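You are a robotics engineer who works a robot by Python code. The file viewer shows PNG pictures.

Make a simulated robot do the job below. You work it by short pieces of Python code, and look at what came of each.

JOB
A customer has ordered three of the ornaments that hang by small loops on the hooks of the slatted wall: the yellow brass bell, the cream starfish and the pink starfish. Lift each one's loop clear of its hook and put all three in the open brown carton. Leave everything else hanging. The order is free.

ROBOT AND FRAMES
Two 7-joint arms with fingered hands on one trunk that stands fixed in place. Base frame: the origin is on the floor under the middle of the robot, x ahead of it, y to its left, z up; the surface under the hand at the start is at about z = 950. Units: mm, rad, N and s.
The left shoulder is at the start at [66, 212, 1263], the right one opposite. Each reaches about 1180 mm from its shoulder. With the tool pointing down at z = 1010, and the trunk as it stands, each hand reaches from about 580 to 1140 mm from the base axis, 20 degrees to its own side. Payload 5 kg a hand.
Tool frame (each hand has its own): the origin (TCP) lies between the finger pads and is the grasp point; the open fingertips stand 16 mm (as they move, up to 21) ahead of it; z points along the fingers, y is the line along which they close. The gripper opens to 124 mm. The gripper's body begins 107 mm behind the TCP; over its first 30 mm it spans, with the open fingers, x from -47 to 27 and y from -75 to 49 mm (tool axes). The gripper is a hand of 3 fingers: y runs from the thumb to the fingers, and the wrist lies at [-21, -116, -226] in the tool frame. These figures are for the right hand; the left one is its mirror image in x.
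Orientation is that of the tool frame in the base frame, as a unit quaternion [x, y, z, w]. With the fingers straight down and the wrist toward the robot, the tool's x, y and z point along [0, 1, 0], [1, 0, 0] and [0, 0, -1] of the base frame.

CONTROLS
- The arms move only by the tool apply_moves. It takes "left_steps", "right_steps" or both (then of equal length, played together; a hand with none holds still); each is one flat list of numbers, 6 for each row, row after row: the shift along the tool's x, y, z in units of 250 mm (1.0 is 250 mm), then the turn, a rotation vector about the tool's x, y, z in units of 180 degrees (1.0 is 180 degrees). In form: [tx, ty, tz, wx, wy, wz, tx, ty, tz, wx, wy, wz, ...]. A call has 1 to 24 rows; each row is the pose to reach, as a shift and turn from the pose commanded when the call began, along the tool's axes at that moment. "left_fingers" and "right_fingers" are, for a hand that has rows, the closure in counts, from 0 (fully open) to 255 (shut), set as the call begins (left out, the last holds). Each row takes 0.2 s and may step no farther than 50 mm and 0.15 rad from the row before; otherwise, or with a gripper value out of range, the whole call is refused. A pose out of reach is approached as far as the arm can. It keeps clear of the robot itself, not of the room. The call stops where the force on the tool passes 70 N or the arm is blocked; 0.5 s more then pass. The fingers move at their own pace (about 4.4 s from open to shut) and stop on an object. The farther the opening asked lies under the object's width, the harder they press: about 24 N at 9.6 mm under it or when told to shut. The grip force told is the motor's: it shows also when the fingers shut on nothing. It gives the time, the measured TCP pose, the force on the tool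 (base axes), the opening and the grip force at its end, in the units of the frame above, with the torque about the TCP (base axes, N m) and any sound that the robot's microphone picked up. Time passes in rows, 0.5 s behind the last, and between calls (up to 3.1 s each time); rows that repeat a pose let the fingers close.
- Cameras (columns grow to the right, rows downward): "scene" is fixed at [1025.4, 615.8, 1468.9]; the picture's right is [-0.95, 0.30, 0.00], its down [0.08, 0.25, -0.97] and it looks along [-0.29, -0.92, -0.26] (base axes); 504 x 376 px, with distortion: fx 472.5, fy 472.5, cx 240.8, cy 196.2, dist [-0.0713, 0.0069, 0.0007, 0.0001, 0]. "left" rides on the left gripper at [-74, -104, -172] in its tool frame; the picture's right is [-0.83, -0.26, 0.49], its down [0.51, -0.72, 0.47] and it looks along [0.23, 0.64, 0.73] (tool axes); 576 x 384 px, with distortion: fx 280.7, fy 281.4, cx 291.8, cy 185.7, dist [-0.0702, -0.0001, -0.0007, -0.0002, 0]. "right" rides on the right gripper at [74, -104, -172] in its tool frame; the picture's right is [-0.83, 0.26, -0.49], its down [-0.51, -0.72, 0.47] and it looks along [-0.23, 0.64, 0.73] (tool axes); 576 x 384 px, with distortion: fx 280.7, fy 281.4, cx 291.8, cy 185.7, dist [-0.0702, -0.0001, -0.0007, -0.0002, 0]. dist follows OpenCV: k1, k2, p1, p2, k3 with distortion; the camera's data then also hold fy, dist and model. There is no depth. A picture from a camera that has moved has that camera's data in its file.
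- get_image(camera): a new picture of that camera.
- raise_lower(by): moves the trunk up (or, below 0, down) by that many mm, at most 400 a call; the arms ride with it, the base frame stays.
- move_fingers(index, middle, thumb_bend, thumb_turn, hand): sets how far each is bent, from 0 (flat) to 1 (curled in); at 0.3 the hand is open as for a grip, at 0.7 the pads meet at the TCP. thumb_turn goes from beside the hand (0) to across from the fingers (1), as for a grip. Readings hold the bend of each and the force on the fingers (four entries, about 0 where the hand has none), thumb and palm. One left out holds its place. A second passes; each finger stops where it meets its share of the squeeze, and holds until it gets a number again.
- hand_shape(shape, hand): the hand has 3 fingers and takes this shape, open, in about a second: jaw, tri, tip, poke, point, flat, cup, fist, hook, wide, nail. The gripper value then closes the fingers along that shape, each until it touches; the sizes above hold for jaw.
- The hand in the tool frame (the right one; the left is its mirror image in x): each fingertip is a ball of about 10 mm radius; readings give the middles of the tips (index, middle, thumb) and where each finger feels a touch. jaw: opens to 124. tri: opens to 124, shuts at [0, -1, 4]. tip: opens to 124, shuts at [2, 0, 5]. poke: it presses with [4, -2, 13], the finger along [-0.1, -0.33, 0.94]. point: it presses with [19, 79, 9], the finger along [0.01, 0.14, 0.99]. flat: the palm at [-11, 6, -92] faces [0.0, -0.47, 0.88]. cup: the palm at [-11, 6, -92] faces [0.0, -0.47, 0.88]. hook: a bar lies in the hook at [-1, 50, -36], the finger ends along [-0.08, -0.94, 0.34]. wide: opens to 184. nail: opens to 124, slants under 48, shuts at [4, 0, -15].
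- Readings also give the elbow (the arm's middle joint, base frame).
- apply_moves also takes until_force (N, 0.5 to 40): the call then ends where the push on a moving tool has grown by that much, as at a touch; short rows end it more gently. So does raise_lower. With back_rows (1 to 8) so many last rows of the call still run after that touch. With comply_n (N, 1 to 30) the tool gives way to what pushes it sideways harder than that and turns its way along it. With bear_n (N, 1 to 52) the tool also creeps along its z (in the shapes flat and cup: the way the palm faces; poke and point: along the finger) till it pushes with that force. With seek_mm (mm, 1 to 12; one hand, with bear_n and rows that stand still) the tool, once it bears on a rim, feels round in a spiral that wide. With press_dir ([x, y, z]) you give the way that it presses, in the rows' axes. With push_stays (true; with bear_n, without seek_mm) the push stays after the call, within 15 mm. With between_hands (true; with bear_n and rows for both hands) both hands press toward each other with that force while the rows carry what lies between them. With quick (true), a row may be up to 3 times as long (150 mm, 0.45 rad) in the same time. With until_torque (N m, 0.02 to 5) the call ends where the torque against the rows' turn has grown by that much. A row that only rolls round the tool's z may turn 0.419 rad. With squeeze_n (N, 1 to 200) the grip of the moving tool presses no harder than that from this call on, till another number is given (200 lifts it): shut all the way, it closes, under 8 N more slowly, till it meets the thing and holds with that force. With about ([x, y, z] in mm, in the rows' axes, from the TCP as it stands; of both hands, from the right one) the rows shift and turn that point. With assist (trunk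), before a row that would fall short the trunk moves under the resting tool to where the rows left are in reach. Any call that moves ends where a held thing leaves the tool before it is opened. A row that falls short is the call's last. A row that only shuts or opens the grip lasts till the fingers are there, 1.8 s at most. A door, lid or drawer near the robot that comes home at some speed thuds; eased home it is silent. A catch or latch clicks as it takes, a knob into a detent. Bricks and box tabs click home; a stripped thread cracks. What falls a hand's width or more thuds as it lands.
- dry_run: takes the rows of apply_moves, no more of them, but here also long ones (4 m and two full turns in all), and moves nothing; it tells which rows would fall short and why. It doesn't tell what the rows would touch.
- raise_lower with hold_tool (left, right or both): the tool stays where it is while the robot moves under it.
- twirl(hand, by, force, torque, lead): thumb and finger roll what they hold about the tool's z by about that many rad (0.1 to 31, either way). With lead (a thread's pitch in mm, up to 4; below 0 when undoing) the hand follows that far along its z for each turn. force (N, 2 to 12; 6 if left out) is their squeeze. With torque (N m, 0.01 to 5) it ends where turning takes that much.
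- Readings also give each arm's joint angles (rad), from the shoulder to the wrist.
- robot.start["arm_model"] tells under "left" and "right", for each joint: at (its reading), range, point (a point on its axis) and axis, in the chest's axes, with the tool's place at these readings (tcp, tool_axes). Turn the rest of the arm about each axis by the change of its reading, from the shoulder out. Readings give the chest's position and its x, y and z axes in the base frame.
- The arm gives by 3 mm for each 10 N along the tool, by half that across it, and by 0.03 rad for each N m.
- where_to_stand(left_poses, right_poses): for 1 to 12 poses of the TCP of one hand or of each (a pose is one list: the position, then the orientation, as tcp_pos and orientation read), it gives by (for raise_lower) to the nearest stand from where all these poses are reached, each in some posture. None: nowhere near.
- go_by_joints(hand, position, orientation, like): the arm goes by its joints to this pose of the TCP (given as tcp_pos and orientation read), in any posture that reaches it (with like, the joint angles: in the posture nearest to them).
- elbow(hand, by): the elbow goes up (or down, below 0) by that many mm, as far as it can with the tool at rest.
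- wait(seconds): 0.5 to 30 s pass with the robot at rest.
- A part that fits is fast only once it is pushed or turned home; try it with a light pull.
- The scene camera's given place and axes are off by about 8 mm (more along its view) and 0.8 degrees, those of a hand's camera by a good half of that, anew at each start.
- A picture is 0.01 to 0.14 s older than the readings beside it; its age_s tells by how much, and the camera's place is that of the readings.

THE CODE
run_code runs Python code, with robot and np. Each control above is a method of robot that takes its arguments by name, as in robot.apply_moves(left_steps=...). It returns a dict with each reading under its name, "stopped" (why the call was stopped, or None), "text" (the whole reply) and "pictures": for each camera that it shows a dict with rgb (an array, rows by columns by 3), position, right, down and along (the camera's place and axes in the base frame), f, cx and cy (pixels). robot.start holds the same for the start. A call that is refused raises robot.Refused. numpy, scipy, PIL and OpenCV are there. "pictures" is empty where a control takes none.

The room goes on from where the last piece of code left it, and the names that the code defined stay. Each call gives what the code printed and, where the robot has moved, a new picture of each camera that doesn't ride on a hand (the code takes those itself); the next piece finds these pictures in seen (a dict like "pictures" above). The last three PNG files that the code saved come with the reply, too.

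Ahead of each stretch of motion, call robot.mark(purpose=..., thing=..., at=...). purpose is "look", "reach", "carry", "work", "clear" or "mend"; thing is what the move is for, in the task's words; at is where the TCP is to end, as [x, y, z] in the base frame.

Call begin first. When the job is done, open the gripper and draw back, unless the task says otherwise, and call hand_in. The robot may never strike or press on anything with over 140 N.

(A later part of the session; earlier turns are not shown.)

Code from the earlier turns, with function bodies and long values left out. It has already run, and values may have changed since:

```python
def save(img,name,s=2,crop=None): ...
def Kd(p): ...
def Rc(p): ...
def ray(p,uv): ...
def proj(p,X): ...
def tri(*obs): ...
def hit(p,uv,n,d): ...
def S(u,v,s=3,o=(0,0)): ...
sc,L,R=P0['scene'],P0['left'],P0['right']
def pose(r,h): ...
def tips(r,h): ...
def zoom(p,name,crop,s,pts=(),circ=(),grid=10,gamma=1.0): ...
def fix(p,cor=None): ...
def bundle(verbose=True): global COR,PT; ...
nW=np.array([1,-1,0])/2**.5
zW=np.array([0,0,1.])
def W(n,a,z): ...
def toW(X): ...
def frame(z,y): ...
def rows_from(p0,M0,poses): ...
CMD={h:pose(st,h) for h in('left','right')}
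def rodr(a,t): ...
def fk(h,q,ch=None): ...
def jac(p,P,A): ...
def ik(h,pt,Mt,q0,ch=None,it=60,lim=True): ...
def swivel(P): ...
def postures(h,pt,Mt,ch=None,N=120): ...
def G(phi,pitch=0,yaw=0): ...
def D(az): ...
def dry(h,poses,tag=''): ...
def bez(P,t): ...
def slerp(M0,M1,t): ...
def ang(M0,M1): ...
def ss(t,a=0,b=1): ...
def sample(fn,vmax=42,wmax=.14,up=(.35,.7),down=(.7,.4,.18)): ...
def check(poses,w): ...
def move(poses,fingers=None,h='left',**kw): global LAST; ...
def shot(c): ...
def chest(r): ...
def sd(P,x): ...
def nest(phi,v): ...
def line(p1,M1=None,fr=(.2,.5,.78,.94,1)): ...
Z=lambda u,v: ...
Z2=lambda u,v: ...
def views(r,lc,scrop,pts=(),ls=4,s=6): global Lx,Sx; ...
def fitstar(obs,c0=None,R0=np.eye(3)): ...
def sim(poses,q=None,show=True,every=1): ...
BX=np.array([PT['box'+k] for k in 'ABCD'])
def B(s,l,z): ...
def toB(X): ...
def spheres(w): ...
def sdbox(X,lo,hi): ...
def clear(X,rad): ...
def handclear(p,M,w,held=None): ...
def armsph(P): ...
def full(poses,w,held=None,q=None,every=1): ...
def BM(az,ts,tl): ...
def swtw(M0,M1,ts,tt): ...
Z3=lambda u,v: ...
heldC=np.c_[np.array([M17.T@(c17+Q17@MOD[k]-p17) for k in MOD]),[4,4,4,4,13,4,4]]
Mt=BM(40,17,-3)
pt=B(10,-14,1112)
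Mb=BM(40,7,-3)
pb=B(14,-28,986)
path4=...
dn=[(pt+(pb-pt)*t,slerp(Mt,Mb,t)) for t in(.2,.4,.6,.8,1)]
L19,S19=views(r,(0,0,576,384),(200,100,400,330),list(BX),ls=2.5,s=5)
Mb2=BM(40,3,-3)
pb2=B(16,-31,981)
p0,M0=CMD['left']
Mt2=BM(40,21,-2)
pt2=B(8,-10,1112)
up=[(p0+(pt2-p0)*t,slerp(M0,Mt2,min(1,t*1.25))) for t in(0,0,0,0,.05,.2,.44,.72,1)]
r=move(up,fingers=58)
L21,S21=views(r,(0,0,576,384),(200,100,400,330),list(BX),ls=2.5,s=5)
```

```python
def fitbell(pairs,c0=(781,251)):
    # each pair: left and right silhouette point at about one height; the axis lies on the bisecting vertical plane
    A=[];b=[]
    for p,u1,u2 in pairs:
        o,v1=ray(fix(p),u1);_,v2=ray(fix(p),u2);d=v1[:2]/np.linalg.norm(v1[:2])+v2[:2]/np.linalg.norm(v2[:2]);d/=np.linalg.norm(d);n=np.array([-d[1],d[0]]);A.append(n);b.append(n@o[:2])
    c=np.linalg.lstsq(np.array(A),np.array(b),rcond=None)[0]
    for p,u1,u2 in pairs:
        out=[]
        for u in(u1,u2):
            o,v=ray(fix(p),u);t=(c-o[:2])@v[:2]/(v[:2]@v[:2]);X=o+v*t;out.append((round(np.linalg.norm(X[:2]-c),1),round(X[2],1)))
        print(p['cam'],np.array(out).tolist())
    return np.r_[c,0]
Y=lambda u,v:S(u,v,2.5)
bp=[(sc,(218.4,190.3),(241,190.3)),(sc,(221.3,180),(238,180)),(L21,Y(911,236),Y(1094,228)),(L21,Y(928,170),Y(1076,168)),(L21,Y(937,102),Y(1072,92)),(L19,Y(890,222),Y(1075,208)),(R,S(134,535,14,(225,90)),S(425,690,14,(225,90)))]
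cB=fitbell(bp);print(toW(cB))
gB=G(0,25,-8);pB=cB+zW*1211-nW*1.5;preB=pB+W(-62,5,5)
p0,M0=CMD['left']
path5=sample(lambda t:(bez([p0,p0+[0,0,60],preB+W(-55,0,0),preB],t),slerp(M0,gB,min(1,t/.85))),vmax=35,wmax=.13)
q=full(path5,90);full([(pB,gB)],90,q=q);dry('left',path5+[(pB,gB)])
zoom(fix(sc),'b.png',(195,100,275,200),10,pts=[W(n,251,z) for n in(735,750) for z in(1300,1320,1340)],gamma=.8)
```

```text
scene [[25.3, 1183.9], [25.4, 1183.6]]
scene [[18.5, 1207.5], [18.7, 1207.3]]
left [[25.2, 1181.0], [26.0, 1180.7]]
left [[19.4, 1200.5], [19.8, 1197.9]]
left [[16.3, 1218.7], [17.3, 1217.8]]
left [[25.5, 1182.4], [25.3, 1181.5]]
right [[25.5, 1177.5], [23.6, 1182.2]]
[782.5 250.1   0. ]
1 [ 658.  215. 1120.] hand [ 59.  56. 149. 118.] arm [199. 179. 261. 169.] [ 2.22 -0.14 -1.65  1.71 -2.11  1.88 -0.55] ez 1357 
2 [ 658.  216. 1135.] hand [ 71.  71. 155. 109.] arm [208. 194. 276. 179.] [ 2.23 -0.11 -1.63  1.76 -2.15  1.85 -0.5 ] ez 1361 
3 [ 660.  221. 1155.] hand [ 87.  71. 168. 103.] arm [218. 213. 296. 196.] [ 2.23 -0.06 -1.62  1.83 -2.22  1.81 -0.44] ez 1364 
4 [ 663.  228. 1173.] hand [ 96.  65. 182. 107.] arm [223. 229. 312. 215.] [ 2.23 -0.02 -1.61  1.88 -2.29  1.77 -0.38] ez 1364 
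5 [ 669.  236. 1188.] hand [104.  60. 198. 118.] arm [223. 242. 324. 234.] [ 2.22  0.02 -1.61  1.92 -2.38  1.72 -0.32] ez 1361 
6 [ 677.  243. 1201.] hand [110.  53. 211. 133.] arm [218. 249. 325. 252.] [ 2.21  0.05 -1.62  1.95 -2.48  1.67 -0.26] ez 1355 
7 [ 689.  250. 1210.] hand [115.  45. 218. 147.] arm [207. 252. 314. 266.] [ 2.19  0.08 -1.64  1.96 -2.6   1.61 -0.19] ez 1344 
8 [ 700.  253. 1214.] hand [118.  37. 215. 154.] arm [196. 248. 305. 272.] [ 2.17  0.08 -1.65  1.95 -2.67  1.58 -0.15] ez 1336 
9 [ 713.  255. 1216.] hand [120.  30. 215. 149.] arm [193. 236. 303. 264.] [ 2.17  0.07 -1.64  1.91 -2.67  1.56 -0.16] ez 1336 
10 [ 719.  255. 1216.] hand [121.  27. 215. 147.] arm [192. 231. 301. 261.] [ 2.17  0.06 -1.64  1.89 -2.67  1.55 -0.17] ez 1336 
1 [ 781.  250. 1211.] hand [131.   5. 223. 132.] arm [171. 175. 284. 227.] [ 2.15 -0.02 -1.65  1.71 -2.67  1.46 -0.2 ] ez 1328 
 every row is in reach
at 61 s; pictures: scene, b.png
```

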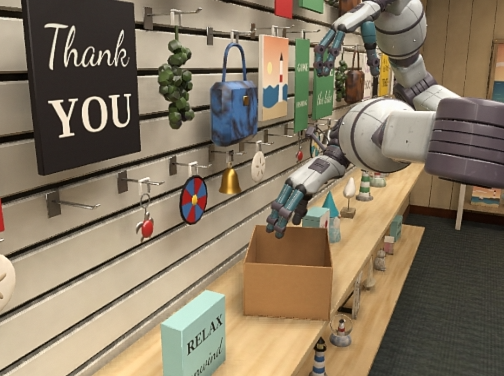

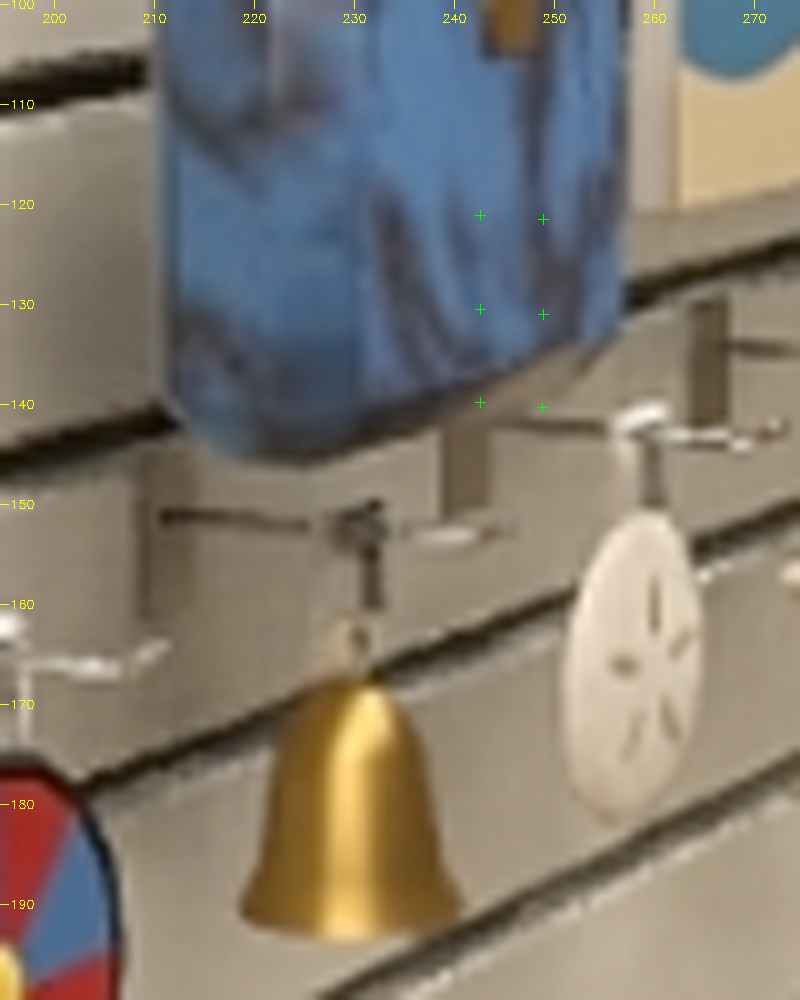

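```python
robot.mark(purpose='reach',thing='yellow brass bell',at=pB.round().tolist())
r=move(path5,fingers=85)
bk=[cB+zW*z for z in(1182,1236,1273.7)]+[cB+zW*1182+25.4*np.array([np.cos(t),np.sin(t),0]) for t in np.arange(12)*np.pi/6]
r22=r;L22,S22=views(r,(200,130,480,384),(190,110,330,220),bk,s=8)
zoom(fix(S22),'b.png',(190,110,330,220),8,circ=[(t,10) for t in tips(r,'left')])
```

```text
stopped: None | tcp W [ 720.6  257.9 1214.4] err [ 1.6  2.7 -1.6] rot err 0.012
time_s: 63.5
left_tcp_pos: [691.9, -327.2, 1214.4]
left_orientation: [0.379, 0.757, -0.24, 0.476]
left_ft_force: [-0.3, 0.0, -0.2]
left_wrist_torque: [-0.03, 0.0, 0.01]
left_gripper_width: 82.2
left_grasp_force: 0.0
left_shape: jaw
left_bend: [0.44, 0.43, 0.43, 0.99]
left_finger forces: [0.0, 0.0, 0.0, 0.0, 0.0, 0.1]
left_fingertips: [[-8.1, 51.3, 4.9], [16.3, 51.5, 5.3], [-0.4, -52.2, 3.4]]
left_joint angles: [2.215, 0.065, -1.672, 1.892, -2.627, 1.52, -0.145]
left_elbow: [540.0, 207.5, 1353.4]
left joints allow a turn about the tool's z of: [0.524, -4.887]
trunk travel left (down, up): [-455.0, 109.0]
chest position: [48.5, 0.6, 1268.1]
chest axes: [[0.9031, 0.0, -0.4294], [0.0, 1.0, -0.0001], [0.4294, 0.0001, 0.9031]]
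at 63 s; pictures: scene, a.png, b.png
```

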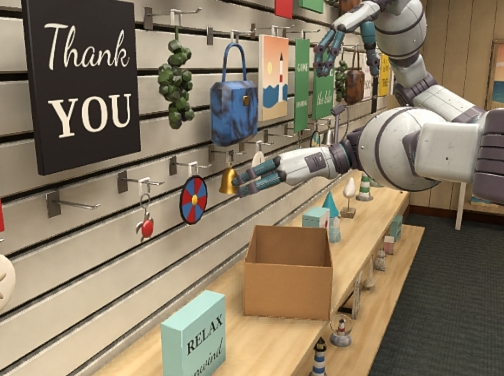

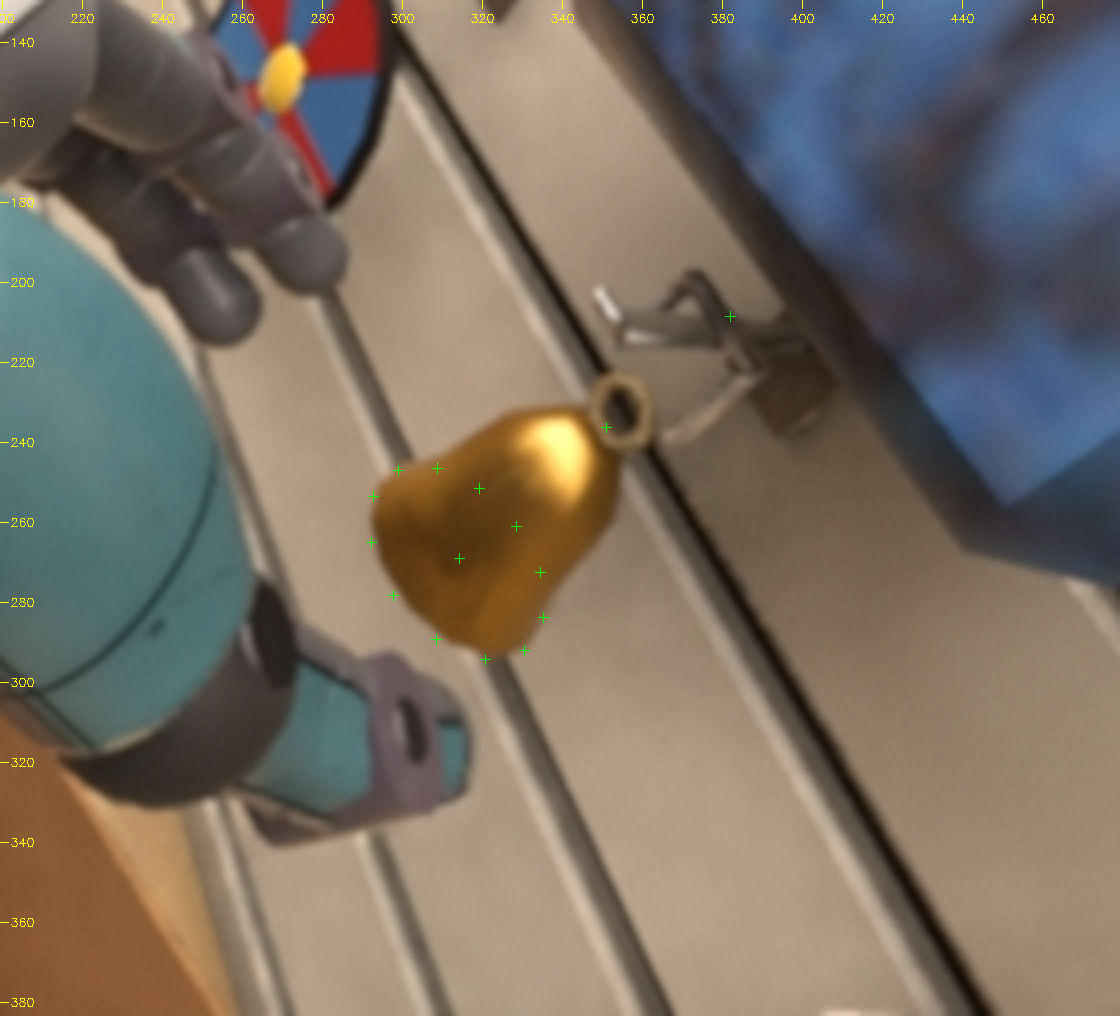

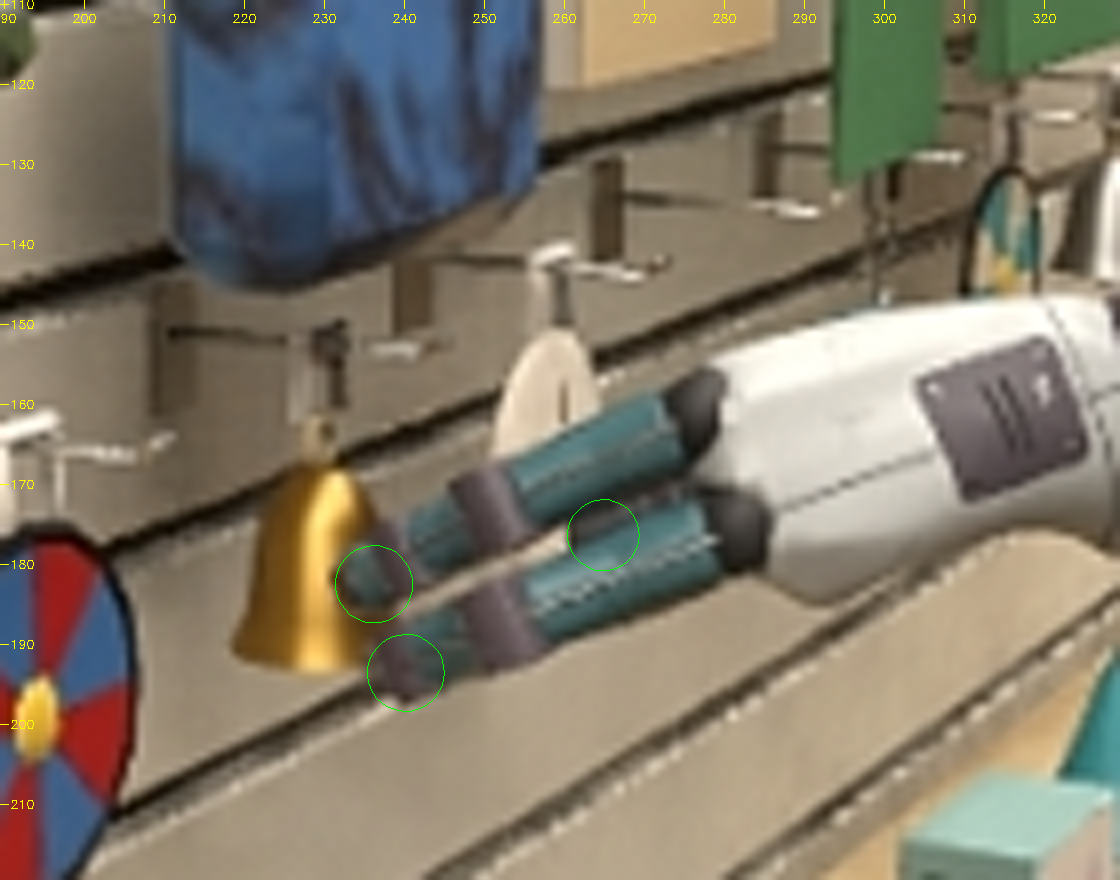

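```python
pB=W(781,250.5,1210)
r=move(line(pB,gB,fr=(.1,.32,.58,.8,.94,1)))
assert not r['stopped'] and np.linalg.norm(pose(r,'left')[0]-pB)<4
r=move(line(pB,gB,fr=(1,)*9),fingers=205,squeeze_n=9)
r23=r;L23,S23=views(r,(180,130,460,384),(170,110,310,220),bk,s=8)
```

```text
stopped: None | tcp W [ 782.2  252.7 1208.1] err [ 1.2  2.2 -1.9] rot err 0.012
time_s: 65.1
left_tcp_pos: [731.8, -374.4, 1208.1]
left_orientation: [0.379, 0.757, -0.238, 0.476]
left_ft_force: [0.3, 0.5, -0.7]
left_wrist_torque: [0.0, 0.02, -0.01]
left_gripper_width: 82.2
left_grasp_force: 0.0
left_shape: jaw
left_bend: [0.44, 0.43, 0.43, 0.99]
left_finger forces: [0.1, 0.1, 0.0, 0.0, 0.0, 0.1]
left_fingertips: [[-8.1, 51.3, 4.9], [16.3, 51.5, 5.3], [-0.4, -52.2, 3.4]]
left_joint angles: [2.194, -0.024, -1.679, 1.705, -2.637, 1.436, -0.187]
left_elbow: [537.7, 163.2, 1339.6]
left joints allow a turn about the tool's z of: [0.698, -4.887]
trunk travel left (down, up): [-455.0, 109.0]
chest position: [48.7, 0.5, 1268.1]
chest axes: [[0.903, 0.0, -0.4296], [0.0, 1.0, 0.0], [0.4296, 0.0, 0.903]]
stopped: None | tcp W [ 781.8  252.4 1208.6] err [ 0.8  1.9 -1.4] rot err 0.012
time_s: 68.3
left_tcp_pos: [731.3, -374.3, 1208.6]
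left_orientation: [0.38, 0.756, -0.239, 0.476]
left_ft_force: [0.4, -0.4, 1.0]
left_mean force: [0.12, -0.11, 0.44]
left_wrist_torque: [0.0, 0.04, -0.04]
left_gripper_width: 32.5
left_grasp_force: 9.1
left_shape: jaw
left_bend: [0.64, 0.59, 0.59, 1.0]
left_finger forces: [2.5, 4.4, 0.0, 0.0, 6.9, 0.0]
left_fingertips: [[-9.9, 21.3, 4.3], [15.0, 26.6, 5.1], [-1.3, -27.6, 4.0]]
left_touch: [[-3.6, 14.5, 0.9], [16.3, 19.1, 5.8], [3.3, -21.5, 3.7]]
left_joint angles: [2.194, -0.024, -1.679, 1.705, -2.637, 1.436, -0.187]
left_elbow: [538.7, 164.5, 1339.1]
left joints allow a turn about the tool's z of: [0.698, -4.887]
trunk travel left (down, up): [-455.0, 109.0]
chest position: [48.5, 0.6, 1268.1]
chest axes: [[0.9031, 0.0, -0.4294], [0.0, 1.0, 0.0], [0.4294, 0.0, 0.9031]]
at 68 s; pictures: scene, a.png, b.png
```

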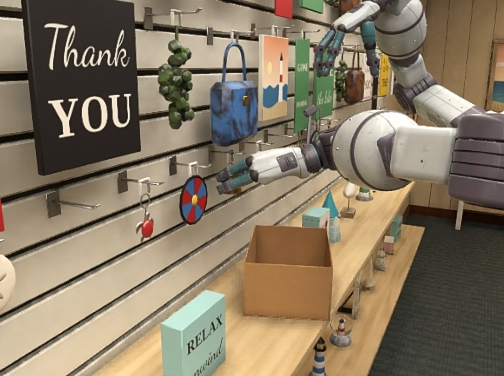

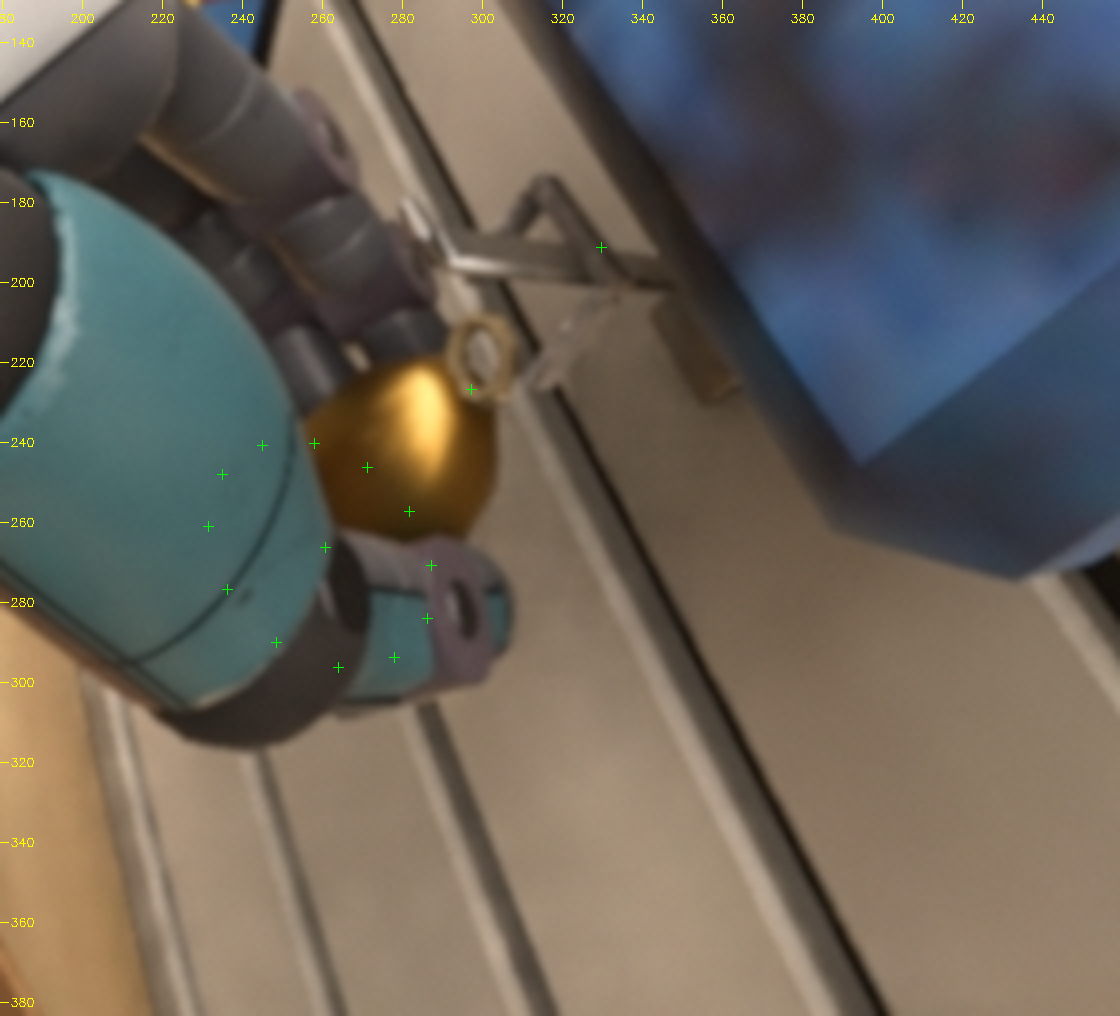

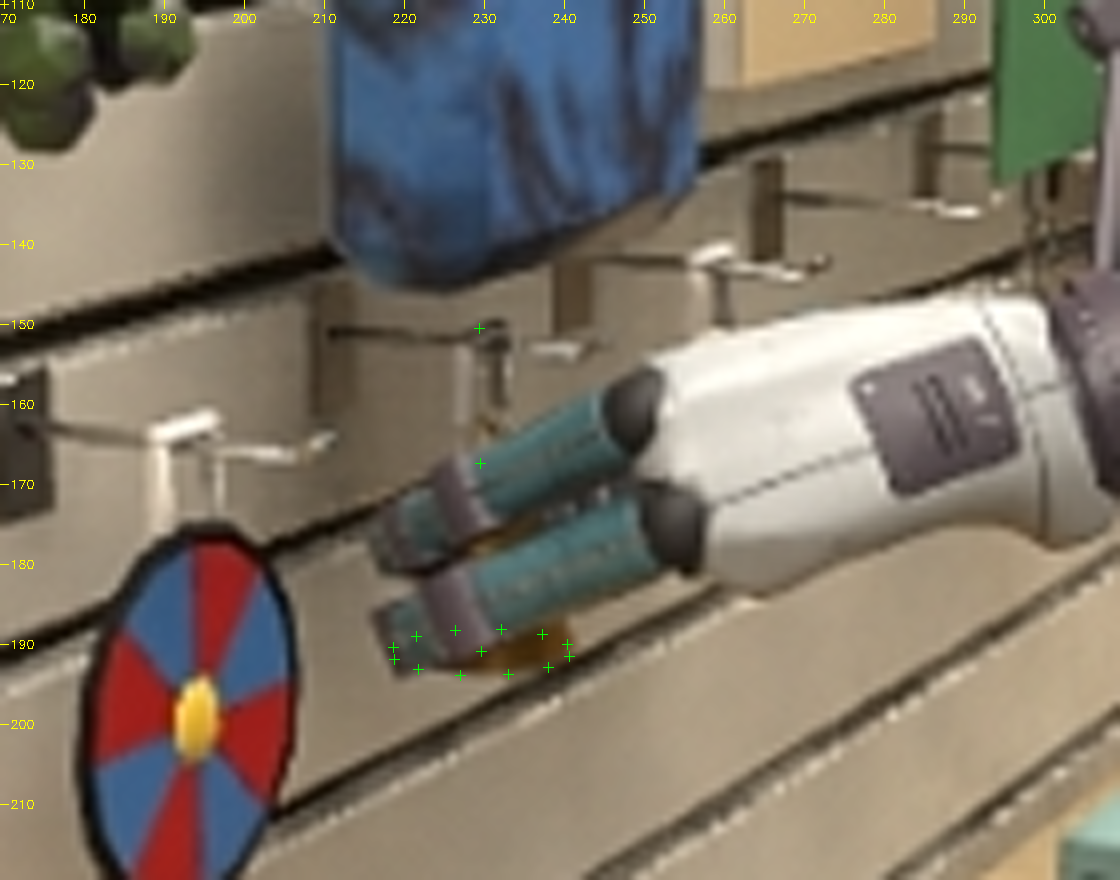

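```python
robot.mark(purpose='carry',thing='yellow brass bell',at=B(-8,50,990).round().tolist())
b=CMD['left'][0]
r=move([(b+W(n,0,10.5*u),gB) for n,u in((0,.2),(-1,.65),(-4,.92),(-9,1),(-14,1),(-17,1))],fingers=255,squeeze_n=9)
r24=r;L24,S24=views(r,(180,130,460,384),(170,110,310,220),s=8)
```

```text
stopped: None | tcp W [ 767.1  252.2 1220.9] err [3.1 1.7 0.4] rot err 0.012
time_s: 69.8
left_tcp_pos: [720.8, -364.1, 1220.9]
left_orientation: [0.379, 0.757, -0.239, 0.476]
left_ft_force: [1.0, -0.6, -0.2]
left_wrist_torque: [0.01, -0.01, 0.0]
left_gripper_width: 31.1
left_grasp_force: 8.9
left_shape: jaw
left_bend: [0.66, 0.59, 0.59, 1.0]
left_finger forces: [1.8, 4.9, 0.0, 0.1, 6.7, 0.0]
left_fingertips: [[-8.4, 18.2, 3.6], [14.7, 25.9, 4.3], [-0.5, -29.0, 3.4]]
left_touch: [[-4.7, 12.0, 0.8], [16.8, 18.8, 5.1], [2.9, -19.8, 2.5]]
left_joint angles: [2.208, 0.0, -1.665, 1.758, -2.625, 1.466, -0.183]
left_elbow: [537.9, 176.2, 1348.7]
left joints allow a turn about the tool's z of: [0.698, -4.887]
trunk travel left (down, up): [-455.0, 109.0]
chest position: [48.6, 0.5, 1268.1]
chest axes: [[0.9031, -0.0001, -0.4295], [0.0001, 1.0, 0.0], [0.4295, 0.0, 0.9031]]
at 70 s; pictures: scene, a.png, b.png
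```

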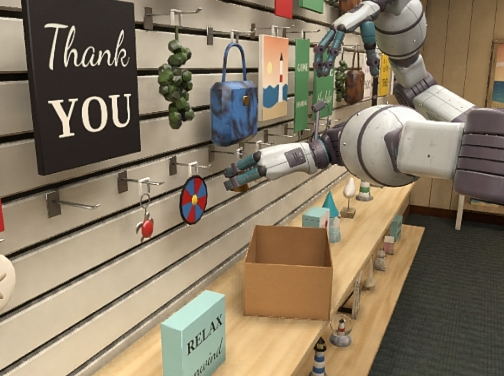

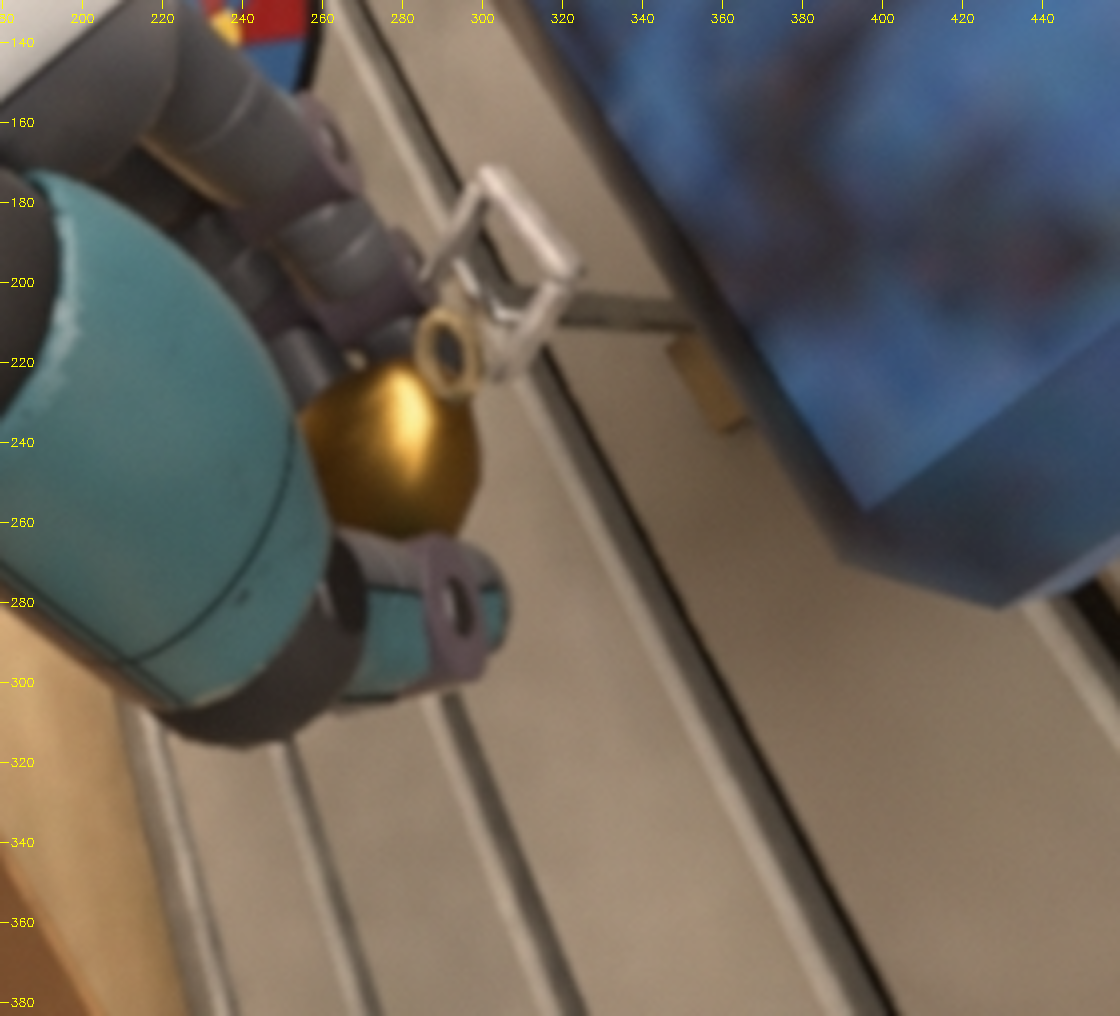

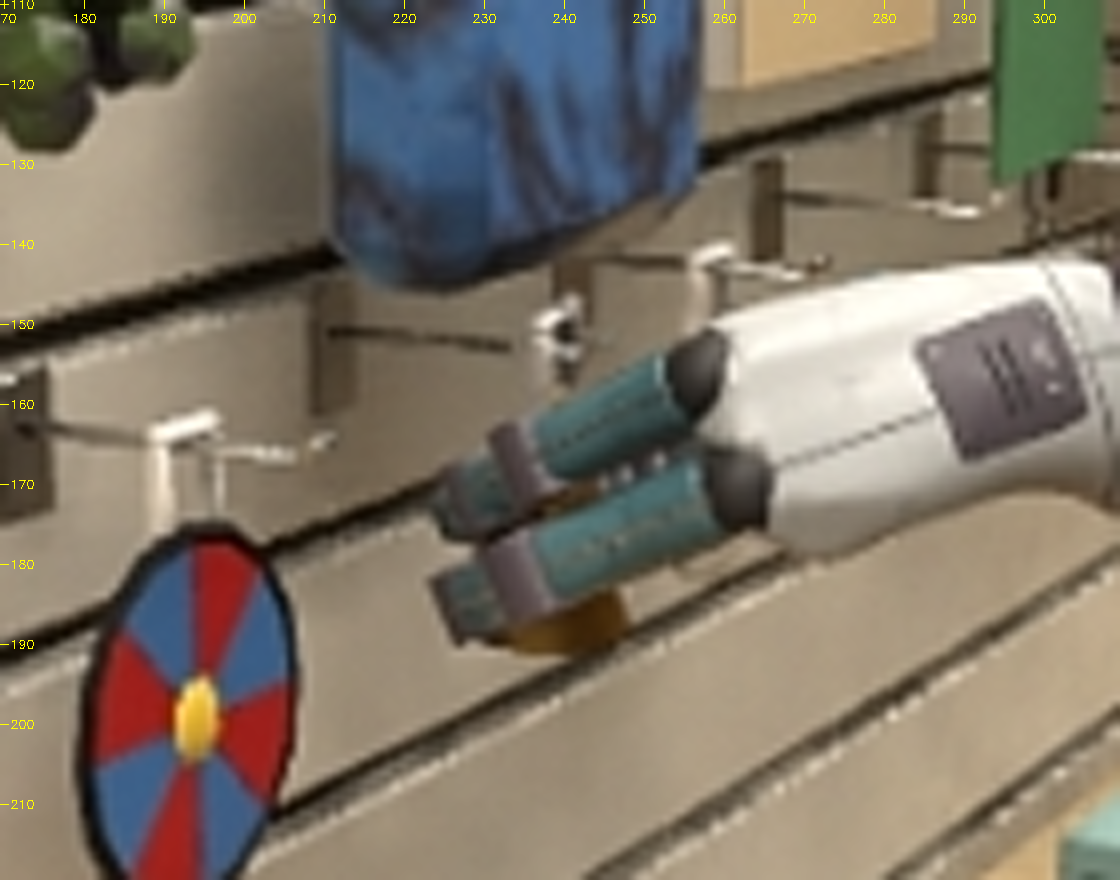

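```python
L25,S25=views(r,(180,130,460,384),(200,125,270,200),s=13)
Z4=lambda u,v:S(u,v,4,(180,130));Z5=lambda u,v:S(u,v,8,(170,110))
print('loop before',toW(tri((fix(L23),Z4(585,232)),(fix(S23),Z5(482,334)))[0]),'after',toW(tri((fix(L24),Z4(530,222)),(fix(S24),Z5(557,313)))[0]))
print('bend',toW(tri((fix(L24),Z4(497,315)),(fix(sc),(241.5,153.2)))[0]),'tip',toW(tri((fix(L23),Z4(408,205)),(fix(sc),(245.5,151.5)))[0]))
```

```text
loop before [ 780.4  253.  1273.3] after [ 755.6  255.5 1280.7]
bend [ 753.8  246.9 1268.8] tip [ 742.7  251.4 1275.4]
at 70 s; pictures: a.png, b.png
```

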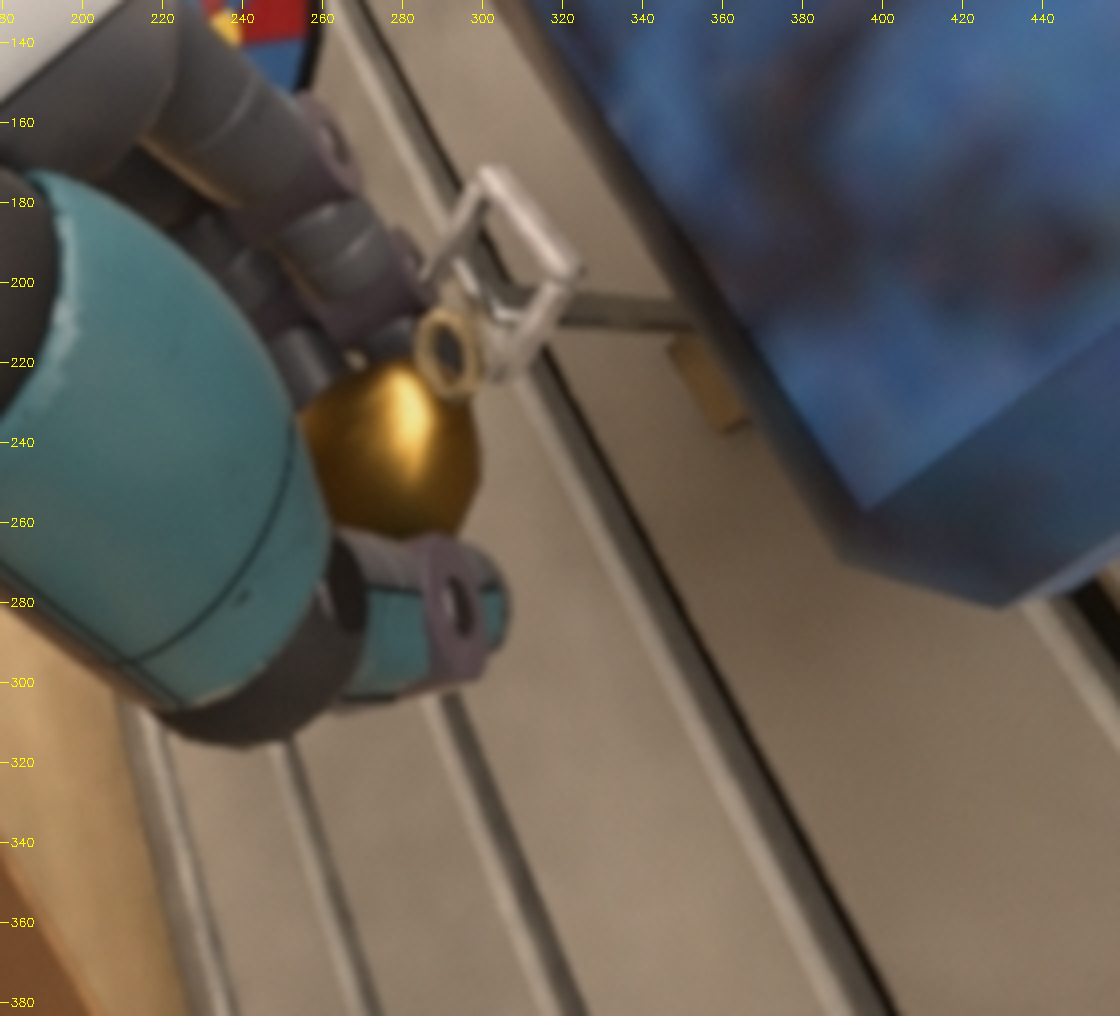

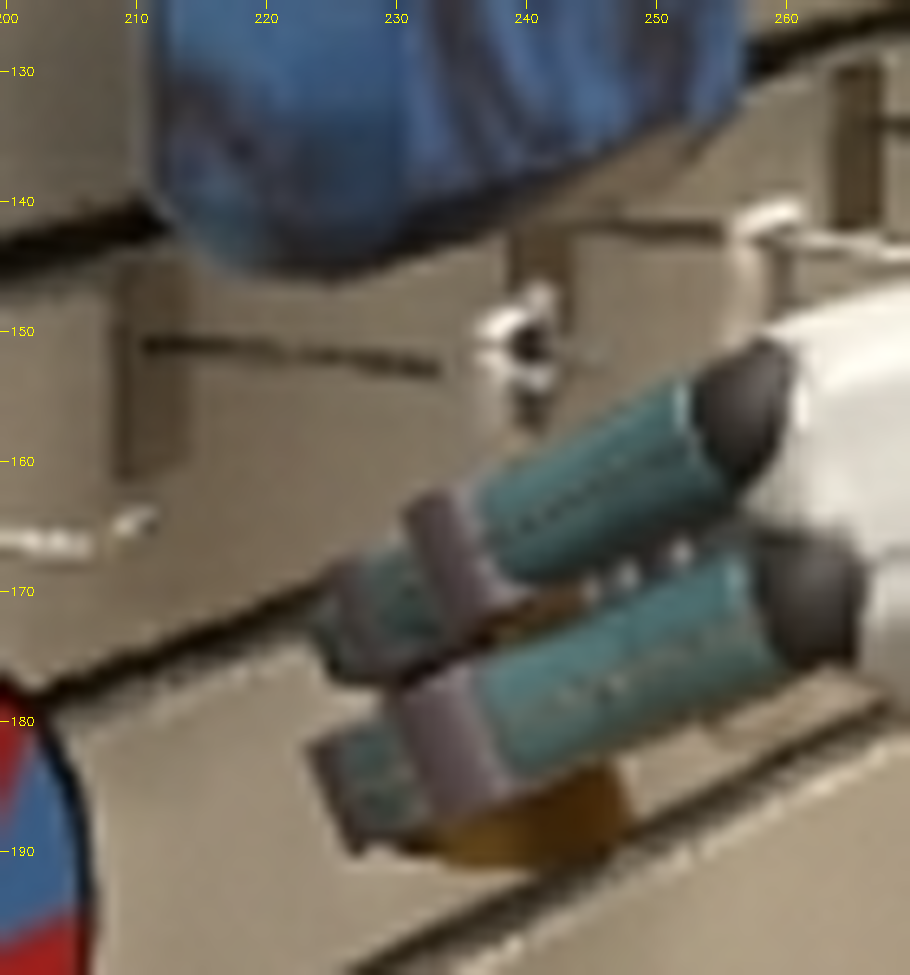

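```python
b=CMD['left'][0]
r=move([(b+W(-3*t,-4*t,5.5*t),gB) for t in(.2,.5,.8,1)])
r26=r;L26,S26=views(r,(180,130,460,384),(200,125,270,200),s=13)
```

```text
stopped: None | tcp W [ 763.2  247.  1224.6] err [ 2.2  0.5 -1.4] rot err 0.012
time_s: 70.9
left_tcp_pos: [714.3, -365.0, 1224.6]
left_orientation: [0.38, 0.756, -0.239, 0.476]
left_ft_force: [0.3, -0.5, -0.9]
left_wrist_torque: [-0.02, -0.02, 0.02]
left_gripper_width: 31.1
left_grasp_force: 9.2
left_shape: jaw
left_bend: [0.66, 0.59, 0.59, 1.0]
left_finger forces: [1.9, 4.9, 0.1, 0.1, 6.6, 0.0]
left_fingertips: [[-8.4, 18.2, 3.6], [16.1, 26.0, 4.4], [-0.5, -29.0, 3.4]]
left_touch: [[-4.4, 11.8, 1.4], [16.2, 19.4, 4.7], [2.3, -19.8, 3.2]]
left_joint angles: [2.215, -0.003, -1.658, 1.765, -2.616, 1.475, -0.185]
left_elbow: [536.2, 171.9, 1349.0]
left joints allow a turn about the tool's z of: [0.698, -4.712]
trunk travel left (down, up): [-455.0, 109.0]
chest position: [48.6, 0.4, 1268.1]
chest axes: [[0.9031, 0.0001, -0.4295], [0.0, 1.0, 0.0001], [0.4295, -0.0001, 0.9031]]
at 71 s; pictures: scene, a.png, b.png
```

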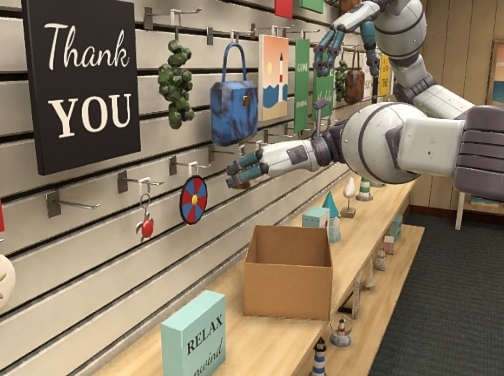

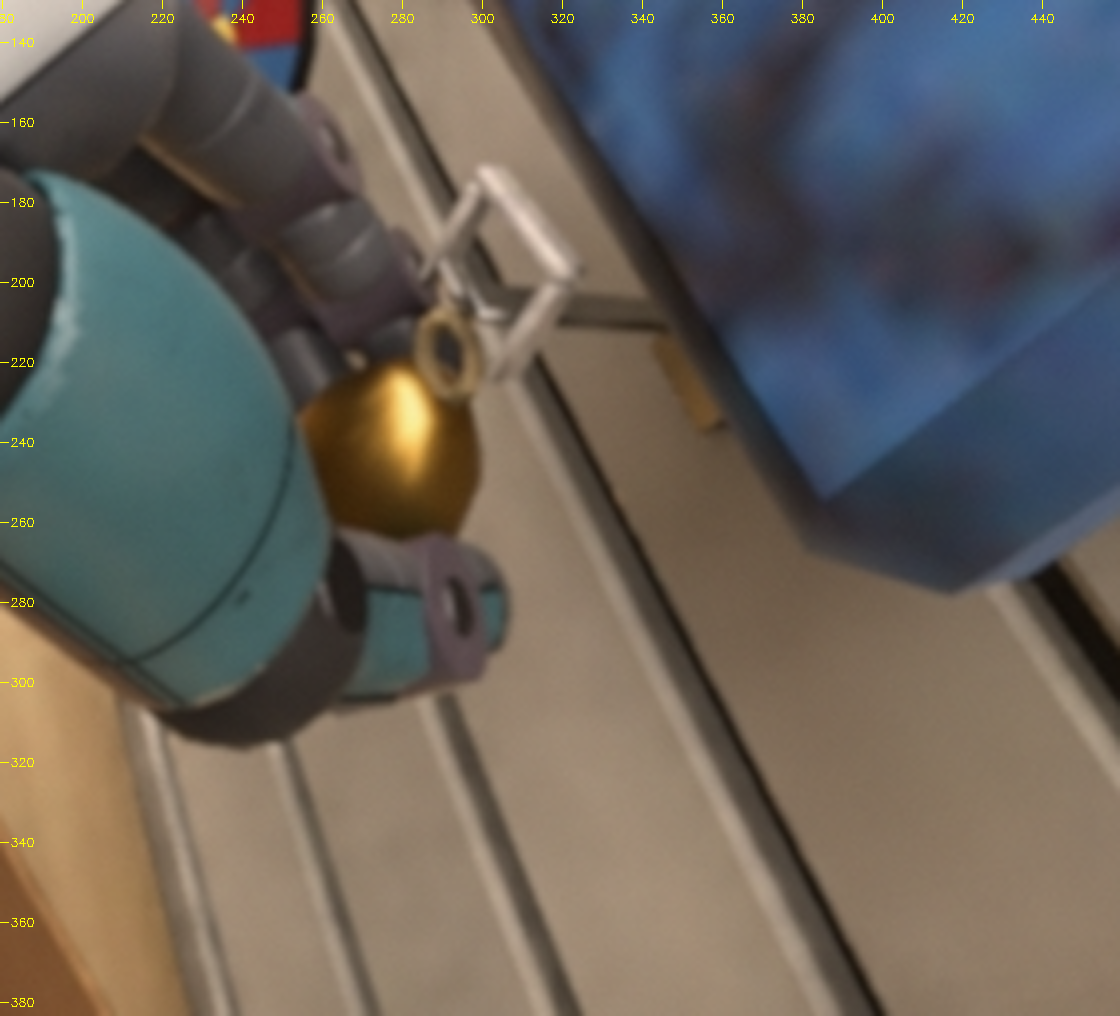

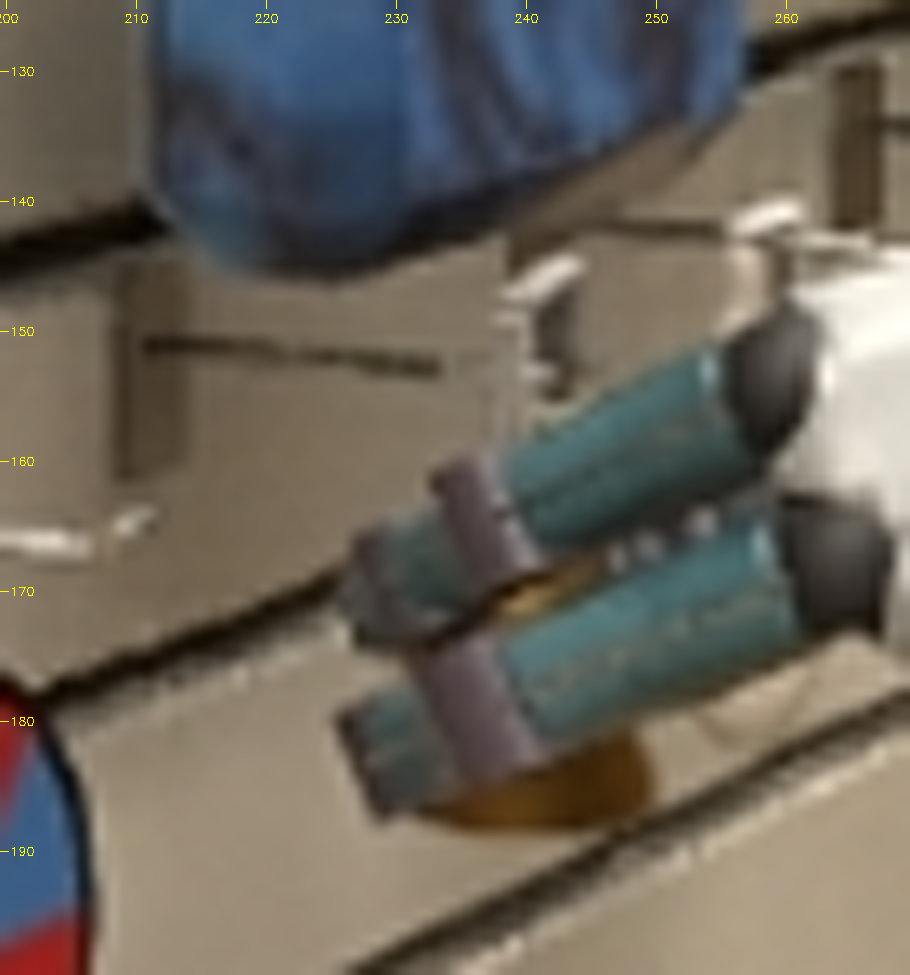

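```python
p26,M26=pose(r26,'left')
lpB=tri((fix(L26),Z4(528,222)),(fix(S26),S(545,280,13,(200,125))))[0];print('loop',toW(lpB))
assert 1283<lpB[2]<1289
b=CMD['left'][0]
r=move([(b+W(n,0,z),gB) for n,z in((-3,1),(-9,2.3),(-18,2.8),(-28,3),(-37,3),(-42,3))])
r27=r;L27,S27=views(r,(180,130,460,384),(200,115,300,210),s=10)
lt=M26.T@(lpB-p26);mid=np.array([3,-1.5,2.]);ax=(lt-mid)/np.linalg.norm(lt-mid);mouth=lt-ax*90.5;print('loop',lt,'axis',ax,'mouth',mouth)
e1=np.cross(ax,[0,1,0]);e1/=np.linalg.norm(e1);e2=np.cross(ax,e1)
heldB=np.array([np.r_[mouth+24.5*(np.cos(t)*e1+np.sin(t)*e2),1] for t in np.arange(16)*np.pi/8]+[np.r_[mouth+ax*37,17],np.r_[lt+11*e2,3],np.r_[lt-11*e2,3]])
print({k:toB(hit(fix(L21),Y(*uv),zW,z))[0].round().tolist() for k,(uv,z) in dict(C=((838,808),986),BR=((787,715),981),BL=((913,744),968),L=((946,883),962),T=((813,944),972)).items()})
for az in(-10,0,10,20):
  for tl in(10,20):
    for l in(50,60):
        best=max(((tuple(np.min([handclear(B(s,l,1000)-BM(az,ts,tl)[:,2]*d,BM(az,ts,tl),56,heldB) for d in(0,40,80,120)],0).round(1).tolist()),s,ts) for s in range(-16,24,4) for ts in(-5,0,5)))
        print(az,tl,l,best,'tilt %.0f'%np.degrees(np.arccos((BM(az,best[2],tl)@ax)[2])))
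```

```text
loop [ 752.3  251.4 1286.2]
stopped: None | tcp W [ 719.7  247.6 1228.6] err [ 0.7  1.1 -0.4] rot err 0.012
time_s: 72.6
left_tcp_pos: [684.0, -333.8, 1228.6]
left_orientation: [0.38, 0.756, -0.239, 0.476]
left_ft_force: [-0.8, 0.6, -1.6]
left_wrist_torque: [-0.02, 0.0, -0.01]
left_gripper_width: 30.4
left_grasp_force: 8.5
left_shape: jaw
left_bend: [0.65, 0.59, 0.59, 1.0]
left_finger forces: [1.5, 6.2, 0.0, 0.0, 7.6, 0.0]
left_fingertips: [[-8.4, 18.2, 3.6], [16.1, 26.0, 4.4], [-0.5, -26.7, 2.8]]
left_touch: [[-3.5, 12.2, 0.3], [15.1, 18.4, 5.8], [3.8, -20.9, 3.2]]
left_joint angles: [2.225, 0.052, -1.649, 1.887, -2.611, 1.536, -0.157]
left_elbow: [537.3, 201.9, 1354.3]
left joints allow a turn about the tool's z of: [0.698, -4.887]
trunk travel left (down, up): [-455.0, 109.0]
chest position: [48.6, 0.5, 1268.1]
chest axes: [[0.903, 0.0, -0.4295], [0.0, 1.0, 0.0], [0.4295, 0.0, 0.903]]
loop [-50.578   2.806 -36.919] axis [-0.807  0.065 -0.586] mouth [22.489 -3.066 16.156]
{'C': [20.0, -39.0, 986.0], 'BR': [32.0, 9.0, 981.0], 'BL': [67.0, -37.0, 968.0], 'L': [34.0, -84.0, 962.0], 'T': [-21.0, -66.0, 972.0]}
-10 10 50 ((21.9, 57.4, 59.5, 142.7), -8, 0) tilt 64
-10 10 60 ((14.2, 71.9, 55.5, 166.0), -8, 5) tilt 62
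-10 20 50 ((21.9, 51.7, 58.4, 109.5), -8, 0) tilt 73
-10 20 60 ((19.0, 61.0, 57.7, 132.5), -4, 5) tilt 72
0 10 50 ((16.3, 72.9, 60.0, 143.5), -8, 5) tilt 61
0 10 60 ((6.3, 83.6, 50.7, 154.1), -16, 5) tilt 61
0 20 50 ((23.3, 54.3, 60.3, 101.7), -8, 0) tilt 72
0 20 60 ((13.4, 71.7, 53.8, 127.5), -12, 5) tilt 70
10 10 50 ((9.7, 86.2, 54.1, 132.0), -16, 5) tilt 59
10 10 60 ((-0.3, 89.6, 51.2, 138.9), -16, 5) tilt 59
10 20 50 ((17.9, 73.7, 57.0, 115.1), -12, 5) tilt 68
10 20 60 ((7.9, 80.7, 51.0, 121.3), -16, 5) tilt 68
20 10 50 ((4.6, 78.1, 55.6, 117.6), -16, 5) tilt 57
20 10 60 ((-5.4, 80.7, 52.7, 124.0), -16, 5) tilt 57
20 20 50 ((13.4, 77.8, 54.8, 110.2), -16, 5) tilt 65
20 20 60 ((3.4, 80.5, 51.9, 113.8), -16, 5) tilt 65
at 73 s; pictures: scene, a.png, b.png
```

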